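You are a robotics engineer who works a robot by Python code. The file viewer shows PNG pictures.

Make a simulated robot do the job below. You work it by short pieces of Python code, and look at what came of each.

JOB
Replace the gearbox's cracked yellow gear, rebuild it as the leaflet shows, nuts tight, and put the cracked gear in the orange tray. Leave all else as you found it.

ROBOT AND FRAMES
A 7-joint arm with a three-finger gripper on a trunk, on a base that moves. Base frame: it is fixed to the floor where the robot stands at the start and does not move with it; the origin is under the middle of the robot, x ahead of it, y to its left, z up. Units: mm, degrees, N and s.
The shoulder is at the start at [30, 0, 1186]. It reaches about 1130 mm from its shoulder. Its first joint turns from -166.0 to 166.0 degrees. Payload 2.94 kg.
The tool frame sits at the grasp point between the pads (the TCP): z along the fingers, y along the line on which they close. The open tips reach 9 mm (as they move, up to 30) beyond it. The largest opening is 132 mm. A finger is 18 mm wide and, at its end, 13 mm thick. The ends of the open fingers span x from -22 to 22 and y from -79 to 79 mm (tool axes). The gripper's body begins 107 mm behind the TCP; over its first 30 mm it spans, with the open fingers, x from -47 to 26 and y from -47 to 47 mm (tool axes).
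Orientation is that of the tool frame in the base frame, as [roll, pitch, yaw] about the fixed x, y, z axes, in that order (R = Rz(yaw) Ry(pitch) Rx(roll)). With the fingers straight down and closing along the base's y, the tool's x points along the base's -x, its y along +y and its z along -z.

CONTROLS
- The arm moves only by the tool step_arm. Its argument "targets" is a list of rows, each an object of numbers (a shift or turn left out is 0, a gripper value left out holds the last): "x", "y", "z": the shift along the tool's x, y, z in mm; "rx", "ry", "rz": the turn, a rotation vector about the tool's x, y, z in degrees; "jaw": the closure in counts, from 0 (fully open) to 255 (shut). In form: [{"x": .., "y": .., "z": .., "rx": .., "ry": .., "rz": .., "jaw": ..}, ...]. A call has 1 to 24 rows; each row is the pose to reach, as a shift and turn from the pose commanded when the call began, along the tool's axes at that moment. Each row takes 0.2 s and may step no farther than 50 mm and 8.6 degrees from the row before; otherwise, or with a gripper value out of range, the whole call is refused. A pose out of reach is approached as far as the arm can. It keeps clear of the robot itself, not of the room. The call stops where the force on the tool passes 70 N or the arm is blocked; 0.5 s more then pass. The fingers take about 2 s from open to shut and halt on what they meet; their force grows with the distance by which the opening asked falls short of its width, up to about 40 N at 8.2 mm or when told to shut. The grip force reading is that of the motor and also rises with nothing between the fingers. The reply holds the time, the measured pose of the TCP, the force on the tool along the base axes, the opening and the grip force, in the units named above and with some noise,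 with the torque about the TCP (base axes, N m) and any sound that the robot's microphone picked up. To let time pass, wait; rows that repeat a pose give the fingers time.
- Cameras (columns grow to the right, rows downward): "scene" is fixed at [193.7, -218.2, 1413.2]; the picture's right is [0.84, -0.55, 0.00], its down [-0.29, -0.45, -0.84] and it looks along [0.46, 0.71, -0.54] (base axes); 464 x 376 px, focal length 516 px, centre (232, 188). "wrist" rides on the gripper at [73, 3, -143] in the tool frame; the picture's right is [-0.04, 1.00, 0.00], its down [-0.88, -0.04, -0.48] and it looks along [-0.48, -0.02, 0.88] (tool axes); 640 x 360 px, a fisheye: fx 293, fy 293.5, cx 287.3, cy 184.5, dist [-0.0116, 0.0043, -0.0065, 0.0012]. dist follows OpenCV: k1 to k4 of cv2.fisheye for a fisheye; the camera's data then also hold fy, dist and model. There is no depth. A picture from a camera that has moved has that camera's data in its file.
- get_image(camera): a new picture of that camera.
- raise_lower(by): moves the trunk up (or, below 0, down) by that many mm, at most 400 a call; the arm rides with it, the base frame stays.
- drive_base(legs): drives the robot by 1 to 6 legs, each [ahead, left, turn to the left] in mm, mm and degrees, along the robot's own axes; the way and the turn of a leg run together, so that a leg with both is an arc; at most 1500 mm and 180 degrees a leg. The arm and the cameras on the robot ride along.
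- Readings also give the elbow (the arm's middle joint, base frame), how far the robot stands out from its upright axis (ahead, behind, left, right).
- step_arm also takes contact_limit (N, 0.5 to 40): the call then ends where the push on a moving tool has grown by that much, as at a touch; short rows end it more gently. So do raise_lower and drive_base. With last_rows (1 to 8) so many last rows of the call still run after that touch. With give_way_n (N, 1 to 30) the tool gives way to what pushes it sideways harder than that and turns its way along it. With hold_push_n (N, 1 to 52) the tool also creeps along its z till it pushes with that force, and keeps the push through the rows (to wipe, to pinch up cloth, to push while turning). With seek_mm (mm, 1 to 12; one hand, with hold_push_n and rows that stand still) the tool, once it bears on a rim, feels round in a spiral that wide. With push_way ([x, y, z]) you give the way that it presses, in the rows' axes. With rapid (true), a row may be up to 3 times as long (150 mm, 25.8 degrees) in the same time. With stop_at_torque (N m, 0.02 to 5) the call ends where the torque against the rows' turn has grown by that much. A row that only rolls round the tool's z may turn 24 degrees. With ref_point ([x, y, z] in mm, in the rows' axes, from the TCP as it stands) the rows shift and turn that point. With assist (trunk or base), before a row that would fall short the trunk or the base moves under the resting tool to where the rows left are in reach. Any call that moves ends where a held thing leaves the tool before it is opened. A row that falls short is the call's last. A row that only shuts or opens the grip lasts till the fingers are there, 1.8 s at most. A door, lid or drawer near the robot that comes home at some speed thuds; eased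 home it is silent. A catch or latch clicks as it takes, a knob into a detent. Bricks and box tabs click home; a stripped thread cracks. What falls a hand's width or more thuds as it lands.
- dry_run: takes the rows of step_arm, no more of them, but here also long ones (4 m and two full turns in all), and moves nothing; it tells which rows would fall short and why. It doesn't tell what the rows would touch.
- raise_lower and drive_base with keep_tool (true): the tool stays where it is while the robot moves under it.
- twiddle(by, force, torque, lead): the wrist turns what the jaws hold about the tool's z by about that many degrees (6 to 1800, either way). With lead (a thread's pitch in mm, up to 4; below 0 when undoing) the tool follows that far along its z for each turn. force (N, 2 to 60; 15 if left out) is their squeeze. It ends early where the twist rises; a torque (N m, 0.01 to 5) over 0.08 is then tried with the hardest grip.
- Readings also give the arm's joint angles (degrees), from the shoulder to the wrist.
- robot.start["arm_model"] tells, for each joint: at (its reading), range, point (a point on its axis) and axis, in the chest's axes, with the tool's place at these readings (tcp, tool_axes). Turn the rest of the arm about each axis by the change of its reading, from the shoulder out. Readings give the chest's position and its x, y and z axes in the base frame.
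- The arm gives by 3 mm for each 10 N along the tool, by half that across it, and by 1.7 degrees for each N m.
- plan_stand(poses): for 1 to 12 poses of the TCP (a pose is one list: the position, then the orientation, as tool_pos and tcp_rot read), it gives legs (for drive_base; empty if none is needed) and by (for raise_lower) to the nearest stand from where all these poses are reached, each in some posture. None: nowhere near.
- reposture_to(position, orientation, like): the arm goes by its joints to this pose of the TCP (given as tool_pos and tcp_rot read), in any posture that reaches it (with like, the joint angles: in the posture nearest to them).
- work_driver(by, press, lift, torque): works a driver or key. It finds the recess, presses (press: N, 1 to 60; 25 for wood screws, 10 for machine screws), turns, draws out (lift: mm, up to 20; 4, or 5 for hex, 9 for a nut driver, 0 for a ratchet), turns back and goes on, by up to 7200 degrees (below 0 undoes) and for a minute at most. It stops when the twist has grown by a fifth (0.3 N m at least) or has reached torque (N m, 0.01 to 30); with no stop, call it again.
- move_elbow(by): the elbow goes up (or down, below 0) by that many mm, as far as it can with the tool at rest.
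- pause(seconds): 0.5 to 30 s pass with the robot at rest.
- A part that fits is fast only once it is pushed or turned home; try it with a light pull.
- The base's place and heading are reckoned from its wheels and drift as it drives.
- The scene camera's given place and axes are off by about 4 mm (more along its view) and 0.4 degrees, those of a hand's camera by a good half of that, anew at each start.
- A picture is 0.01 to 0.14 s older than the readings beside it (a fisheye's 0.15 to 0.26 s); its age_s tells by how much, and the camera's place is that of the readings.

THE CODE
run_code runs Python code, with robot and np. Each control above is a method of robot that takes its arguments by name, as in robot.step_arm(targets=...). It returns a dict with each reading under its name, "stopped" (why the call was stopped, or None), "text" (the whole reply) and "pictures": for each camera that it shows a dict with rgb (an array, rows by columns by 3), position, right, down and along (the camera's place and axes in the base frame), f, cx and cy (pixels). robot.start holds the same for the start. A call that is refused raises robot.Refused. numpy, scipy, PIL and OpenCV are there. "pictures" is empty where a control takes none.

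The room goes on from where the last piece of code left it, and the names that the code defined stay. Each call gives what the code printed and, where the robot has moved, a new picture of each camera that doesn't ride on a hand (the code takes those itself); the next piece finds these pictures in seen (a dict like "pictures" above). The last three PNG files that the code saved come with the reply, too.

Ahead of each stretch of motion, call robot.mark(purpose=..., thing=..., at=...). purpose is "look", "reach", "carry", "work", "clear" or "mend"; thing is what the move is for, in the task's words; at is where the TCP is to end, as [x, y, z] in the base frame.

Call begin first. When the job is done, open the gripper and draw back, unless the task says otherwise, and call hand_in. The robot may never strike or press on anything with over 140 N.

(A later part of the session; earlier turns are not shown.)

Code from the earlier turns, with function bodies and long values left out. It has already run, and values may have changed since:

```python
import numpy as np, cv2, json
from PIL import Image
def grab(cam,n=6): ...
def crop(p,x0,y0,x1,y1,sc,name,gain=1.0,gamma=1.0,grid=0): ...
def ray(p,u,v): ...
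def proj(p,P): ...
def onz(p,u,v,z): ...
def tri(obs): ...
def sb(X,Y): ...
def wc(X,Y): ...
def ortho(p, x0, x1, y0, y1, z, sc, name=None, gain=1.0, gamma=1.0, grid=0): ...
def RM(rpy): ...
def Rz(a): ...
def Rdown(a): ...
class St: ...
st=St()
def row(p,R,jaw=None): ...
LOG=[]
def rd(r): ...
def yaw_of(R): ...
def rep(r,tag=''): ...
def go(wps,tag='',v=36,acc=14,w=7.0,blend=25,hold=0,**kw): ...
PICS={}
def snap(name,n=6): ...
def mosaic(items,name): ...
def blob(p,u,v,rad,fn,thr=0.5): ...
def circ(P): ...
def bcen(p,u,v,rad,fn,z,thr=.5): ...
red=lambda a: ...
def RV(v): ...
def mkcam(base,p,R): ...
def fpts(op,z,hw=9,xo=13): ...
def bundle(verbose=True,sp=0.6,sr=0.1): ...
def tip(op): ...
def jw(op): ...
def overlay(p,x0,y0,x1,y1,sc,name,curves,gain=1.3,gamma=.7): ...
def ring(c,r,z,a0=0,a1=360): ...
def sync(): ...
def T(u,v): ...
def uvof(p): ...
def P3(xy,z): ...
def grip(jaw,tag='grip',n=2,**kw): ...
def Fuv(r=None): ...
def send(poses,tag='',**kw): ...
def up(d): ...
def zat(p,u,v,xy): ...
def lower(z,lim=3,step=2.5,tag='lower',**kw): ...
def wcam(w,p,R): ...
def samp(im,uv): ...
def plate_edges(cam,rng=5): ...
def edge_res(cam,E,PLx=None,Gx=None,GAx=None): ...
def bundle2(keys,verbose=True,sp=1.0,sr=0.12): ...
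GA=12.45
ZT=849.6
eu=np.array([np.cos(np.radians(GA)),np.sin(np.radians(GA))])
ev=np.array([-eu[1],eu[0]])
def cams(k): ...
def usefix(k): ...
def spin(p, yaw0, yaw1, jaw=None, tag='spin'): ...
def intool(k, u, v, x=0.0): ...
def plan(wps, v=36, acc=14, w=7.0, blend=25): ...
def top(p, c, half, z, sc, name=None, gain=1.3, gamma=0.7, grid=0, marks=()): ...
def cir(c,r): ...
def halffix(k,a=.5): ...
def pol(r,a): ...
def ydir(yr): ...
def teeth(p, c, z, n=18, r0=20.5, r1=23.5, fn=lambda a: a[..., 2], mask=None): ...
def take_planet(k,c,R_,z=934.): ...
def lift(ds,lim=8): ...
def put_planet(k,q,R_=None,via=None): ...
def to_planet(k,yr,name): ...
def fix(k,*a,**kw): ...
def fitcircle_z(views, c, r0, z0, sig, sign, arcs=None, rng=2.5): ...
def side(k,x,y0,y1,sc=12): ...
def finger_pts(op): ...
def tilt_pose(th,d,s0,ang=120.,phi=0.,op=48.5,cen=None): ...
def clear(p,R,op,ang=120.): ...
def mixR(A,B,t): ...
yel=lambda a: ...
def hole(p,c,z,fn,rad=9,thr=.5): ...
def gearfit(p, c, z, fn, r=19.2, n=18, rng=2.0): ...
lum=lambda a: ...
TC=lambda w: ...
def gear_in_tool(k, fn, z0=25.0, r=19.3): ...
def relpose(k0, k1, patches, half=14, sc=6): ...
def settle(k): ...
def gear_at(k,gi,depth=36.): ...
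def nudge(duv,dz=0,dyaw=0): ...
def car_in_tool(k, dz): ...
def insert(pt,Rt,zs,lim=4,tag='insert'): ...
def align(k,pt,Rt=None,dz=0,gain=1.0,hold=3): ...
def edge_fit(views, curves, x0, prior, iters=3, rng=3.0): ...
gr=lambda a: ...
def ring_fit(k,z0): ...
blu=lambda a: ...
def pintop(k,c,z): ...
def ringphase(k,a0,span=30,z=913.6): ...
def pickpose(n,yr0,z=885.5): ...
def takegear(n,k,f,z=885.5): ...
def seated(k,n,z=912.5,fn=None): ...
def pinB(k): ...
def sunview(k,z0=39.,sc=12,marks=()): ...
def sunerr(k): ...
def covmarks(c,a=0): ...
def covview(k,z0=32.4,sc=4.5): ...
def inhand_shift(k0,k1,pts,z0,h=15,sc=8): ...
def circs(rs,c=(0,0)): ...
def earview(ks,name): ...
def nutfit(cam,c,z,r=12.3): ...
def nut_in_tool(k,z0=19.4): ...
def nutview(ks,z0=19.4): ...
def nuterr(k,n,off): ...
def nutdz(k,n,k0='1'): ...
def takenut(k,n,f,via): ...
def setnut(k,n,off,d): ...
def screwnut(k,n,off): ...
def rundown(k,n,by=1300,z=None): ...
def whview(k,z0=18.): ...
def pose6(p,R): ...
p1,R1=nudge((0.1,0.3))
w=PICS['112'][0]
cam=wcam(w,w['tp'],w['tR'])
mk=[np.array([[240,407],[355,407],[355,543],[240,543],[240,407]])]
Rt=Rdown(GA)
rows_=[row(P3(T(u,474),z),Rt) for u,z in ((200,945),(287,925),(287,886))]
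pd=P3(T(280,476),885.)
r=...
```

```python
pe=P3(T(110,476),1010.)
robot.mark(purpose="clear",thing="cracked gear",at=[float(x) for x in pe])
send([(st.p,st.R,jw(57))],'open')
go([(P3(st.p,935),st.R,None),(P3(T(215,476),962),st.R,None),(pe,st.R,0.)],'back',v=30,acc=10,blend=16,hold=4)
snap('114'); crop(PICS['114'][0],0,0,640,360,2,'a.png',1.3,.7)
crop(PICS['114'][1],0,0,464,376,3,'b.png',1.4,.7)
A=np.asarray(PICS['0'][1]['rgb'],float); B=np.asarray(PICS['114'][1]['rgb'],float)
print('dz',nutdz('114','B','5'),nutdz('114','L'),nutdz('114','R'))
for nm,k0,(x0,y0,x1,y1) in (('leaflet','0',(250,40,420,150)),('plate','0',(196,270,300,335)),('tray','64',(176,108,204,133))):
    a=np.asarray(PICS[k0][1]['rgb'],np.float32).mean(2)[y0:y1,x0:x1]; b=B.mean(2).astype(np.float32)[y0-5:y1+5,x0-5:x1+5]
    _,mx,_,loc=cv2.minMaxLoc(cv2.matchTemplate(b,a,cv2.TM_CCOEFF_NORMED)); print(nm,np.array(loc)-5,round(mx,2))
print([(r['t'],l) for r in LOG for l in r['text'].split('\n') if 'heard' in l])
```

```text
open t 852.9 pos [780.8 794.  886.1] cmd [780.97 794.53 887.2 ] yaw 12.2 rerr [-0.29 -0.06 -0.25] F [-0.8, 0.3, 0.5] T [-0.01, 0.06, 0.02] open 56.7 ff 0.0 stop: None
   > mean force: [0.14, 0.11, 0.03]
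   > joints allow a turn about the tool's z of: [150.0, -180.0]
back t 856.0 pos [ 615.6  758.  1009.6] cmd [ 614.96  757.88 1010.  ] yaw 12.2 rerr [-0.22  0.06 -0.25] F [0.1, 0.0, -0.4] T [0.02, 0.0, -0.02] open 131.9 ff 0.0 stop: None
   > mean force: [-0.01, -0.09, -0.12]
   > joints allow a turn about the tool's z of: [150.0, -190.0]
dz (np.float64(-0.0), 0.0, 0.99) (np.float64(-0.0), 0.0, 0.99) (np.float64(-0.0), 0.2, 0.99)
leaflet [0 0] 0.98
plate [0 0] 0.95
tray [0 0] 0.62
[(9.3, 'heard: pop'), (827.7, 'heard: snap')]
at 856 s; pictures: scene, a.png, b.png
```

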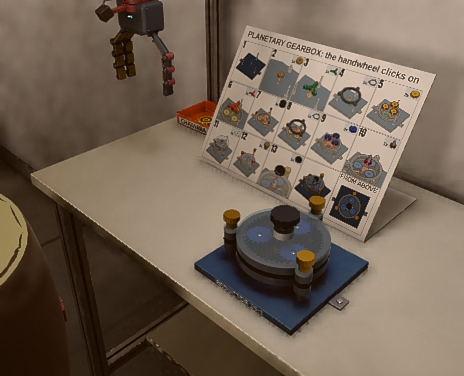

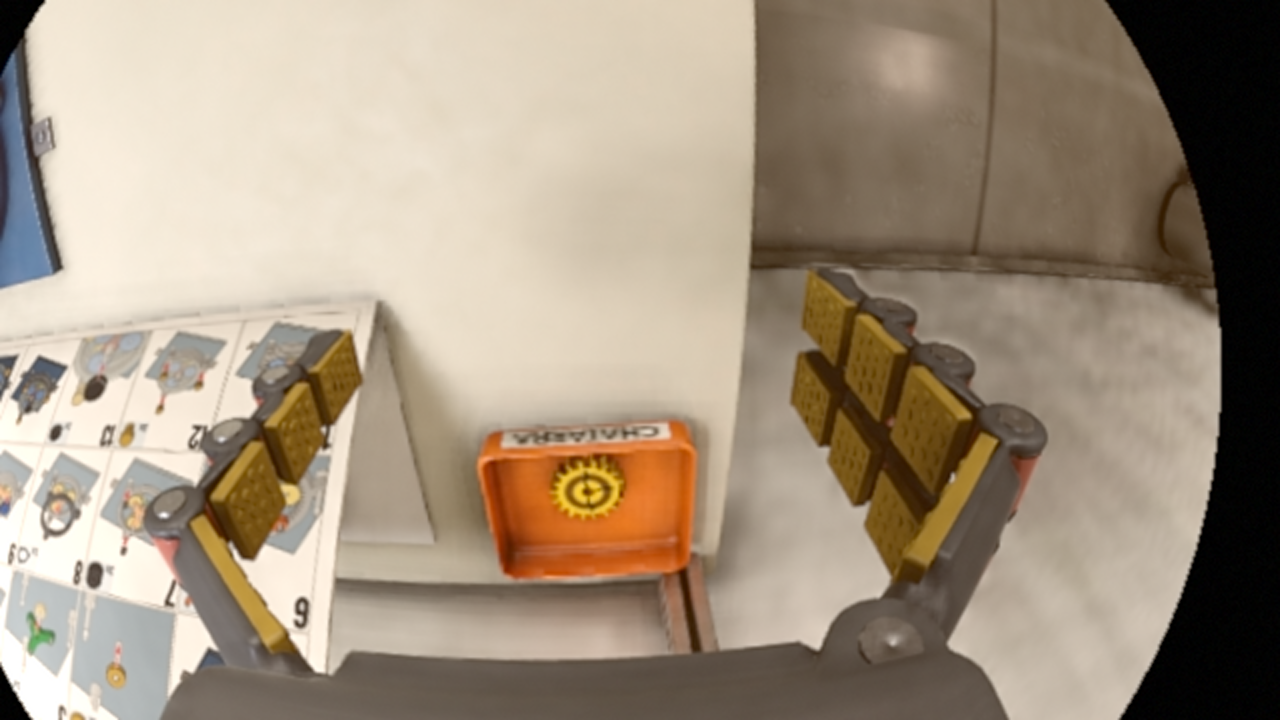

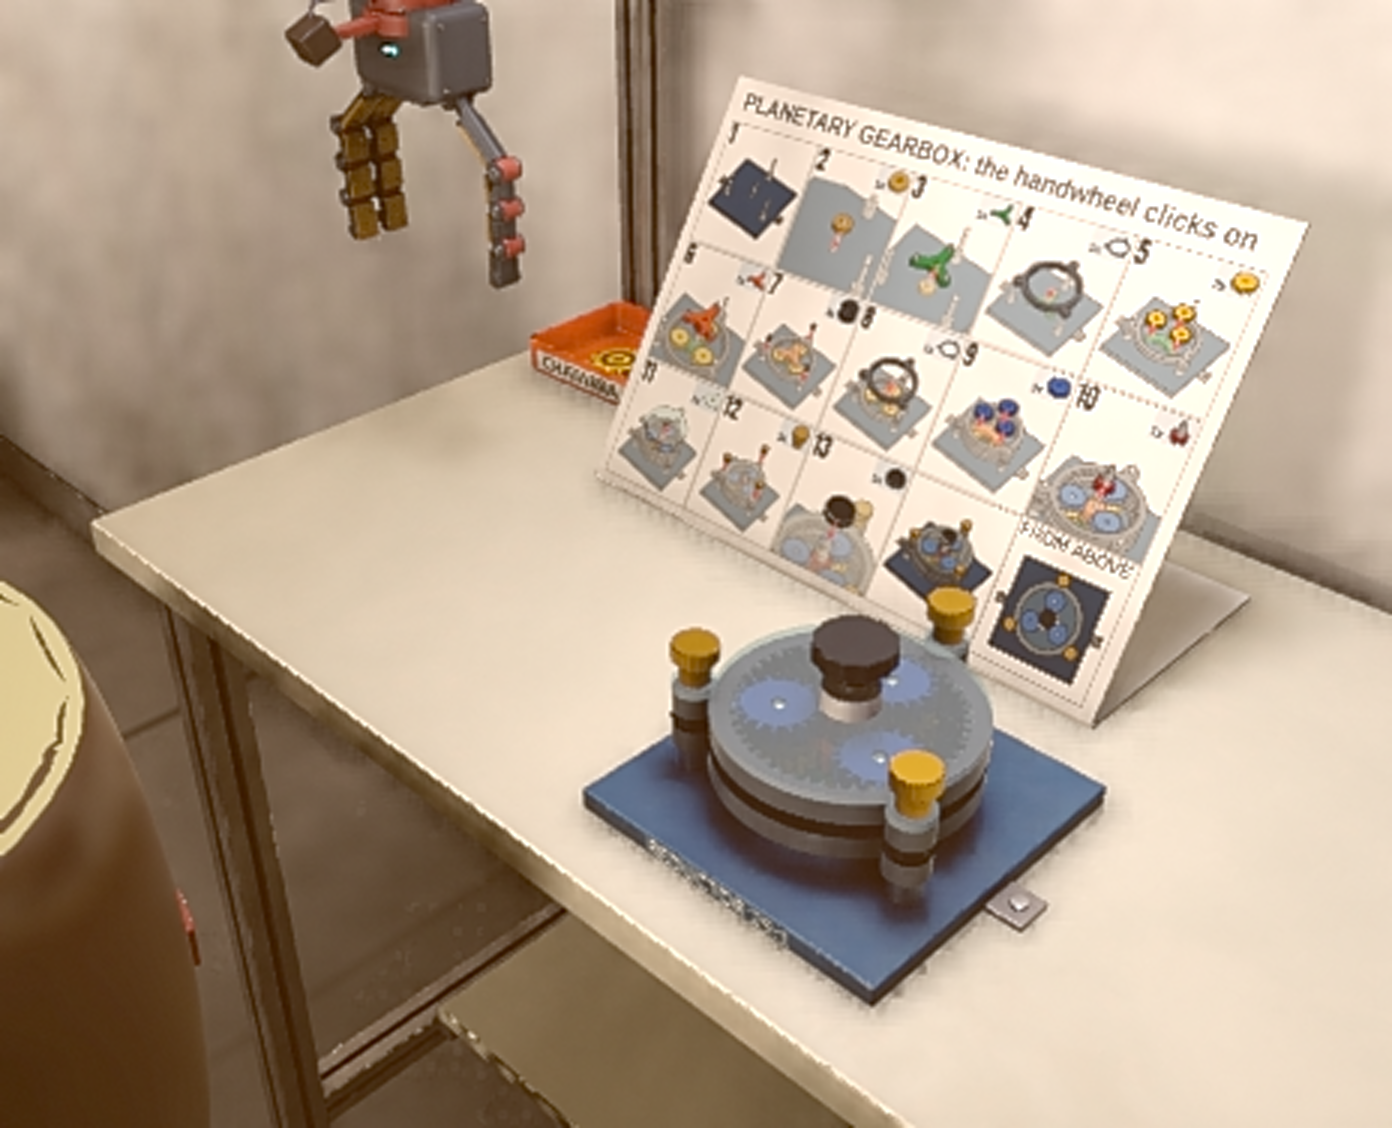

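Request:
hand_in()

```text
Handed in.
```

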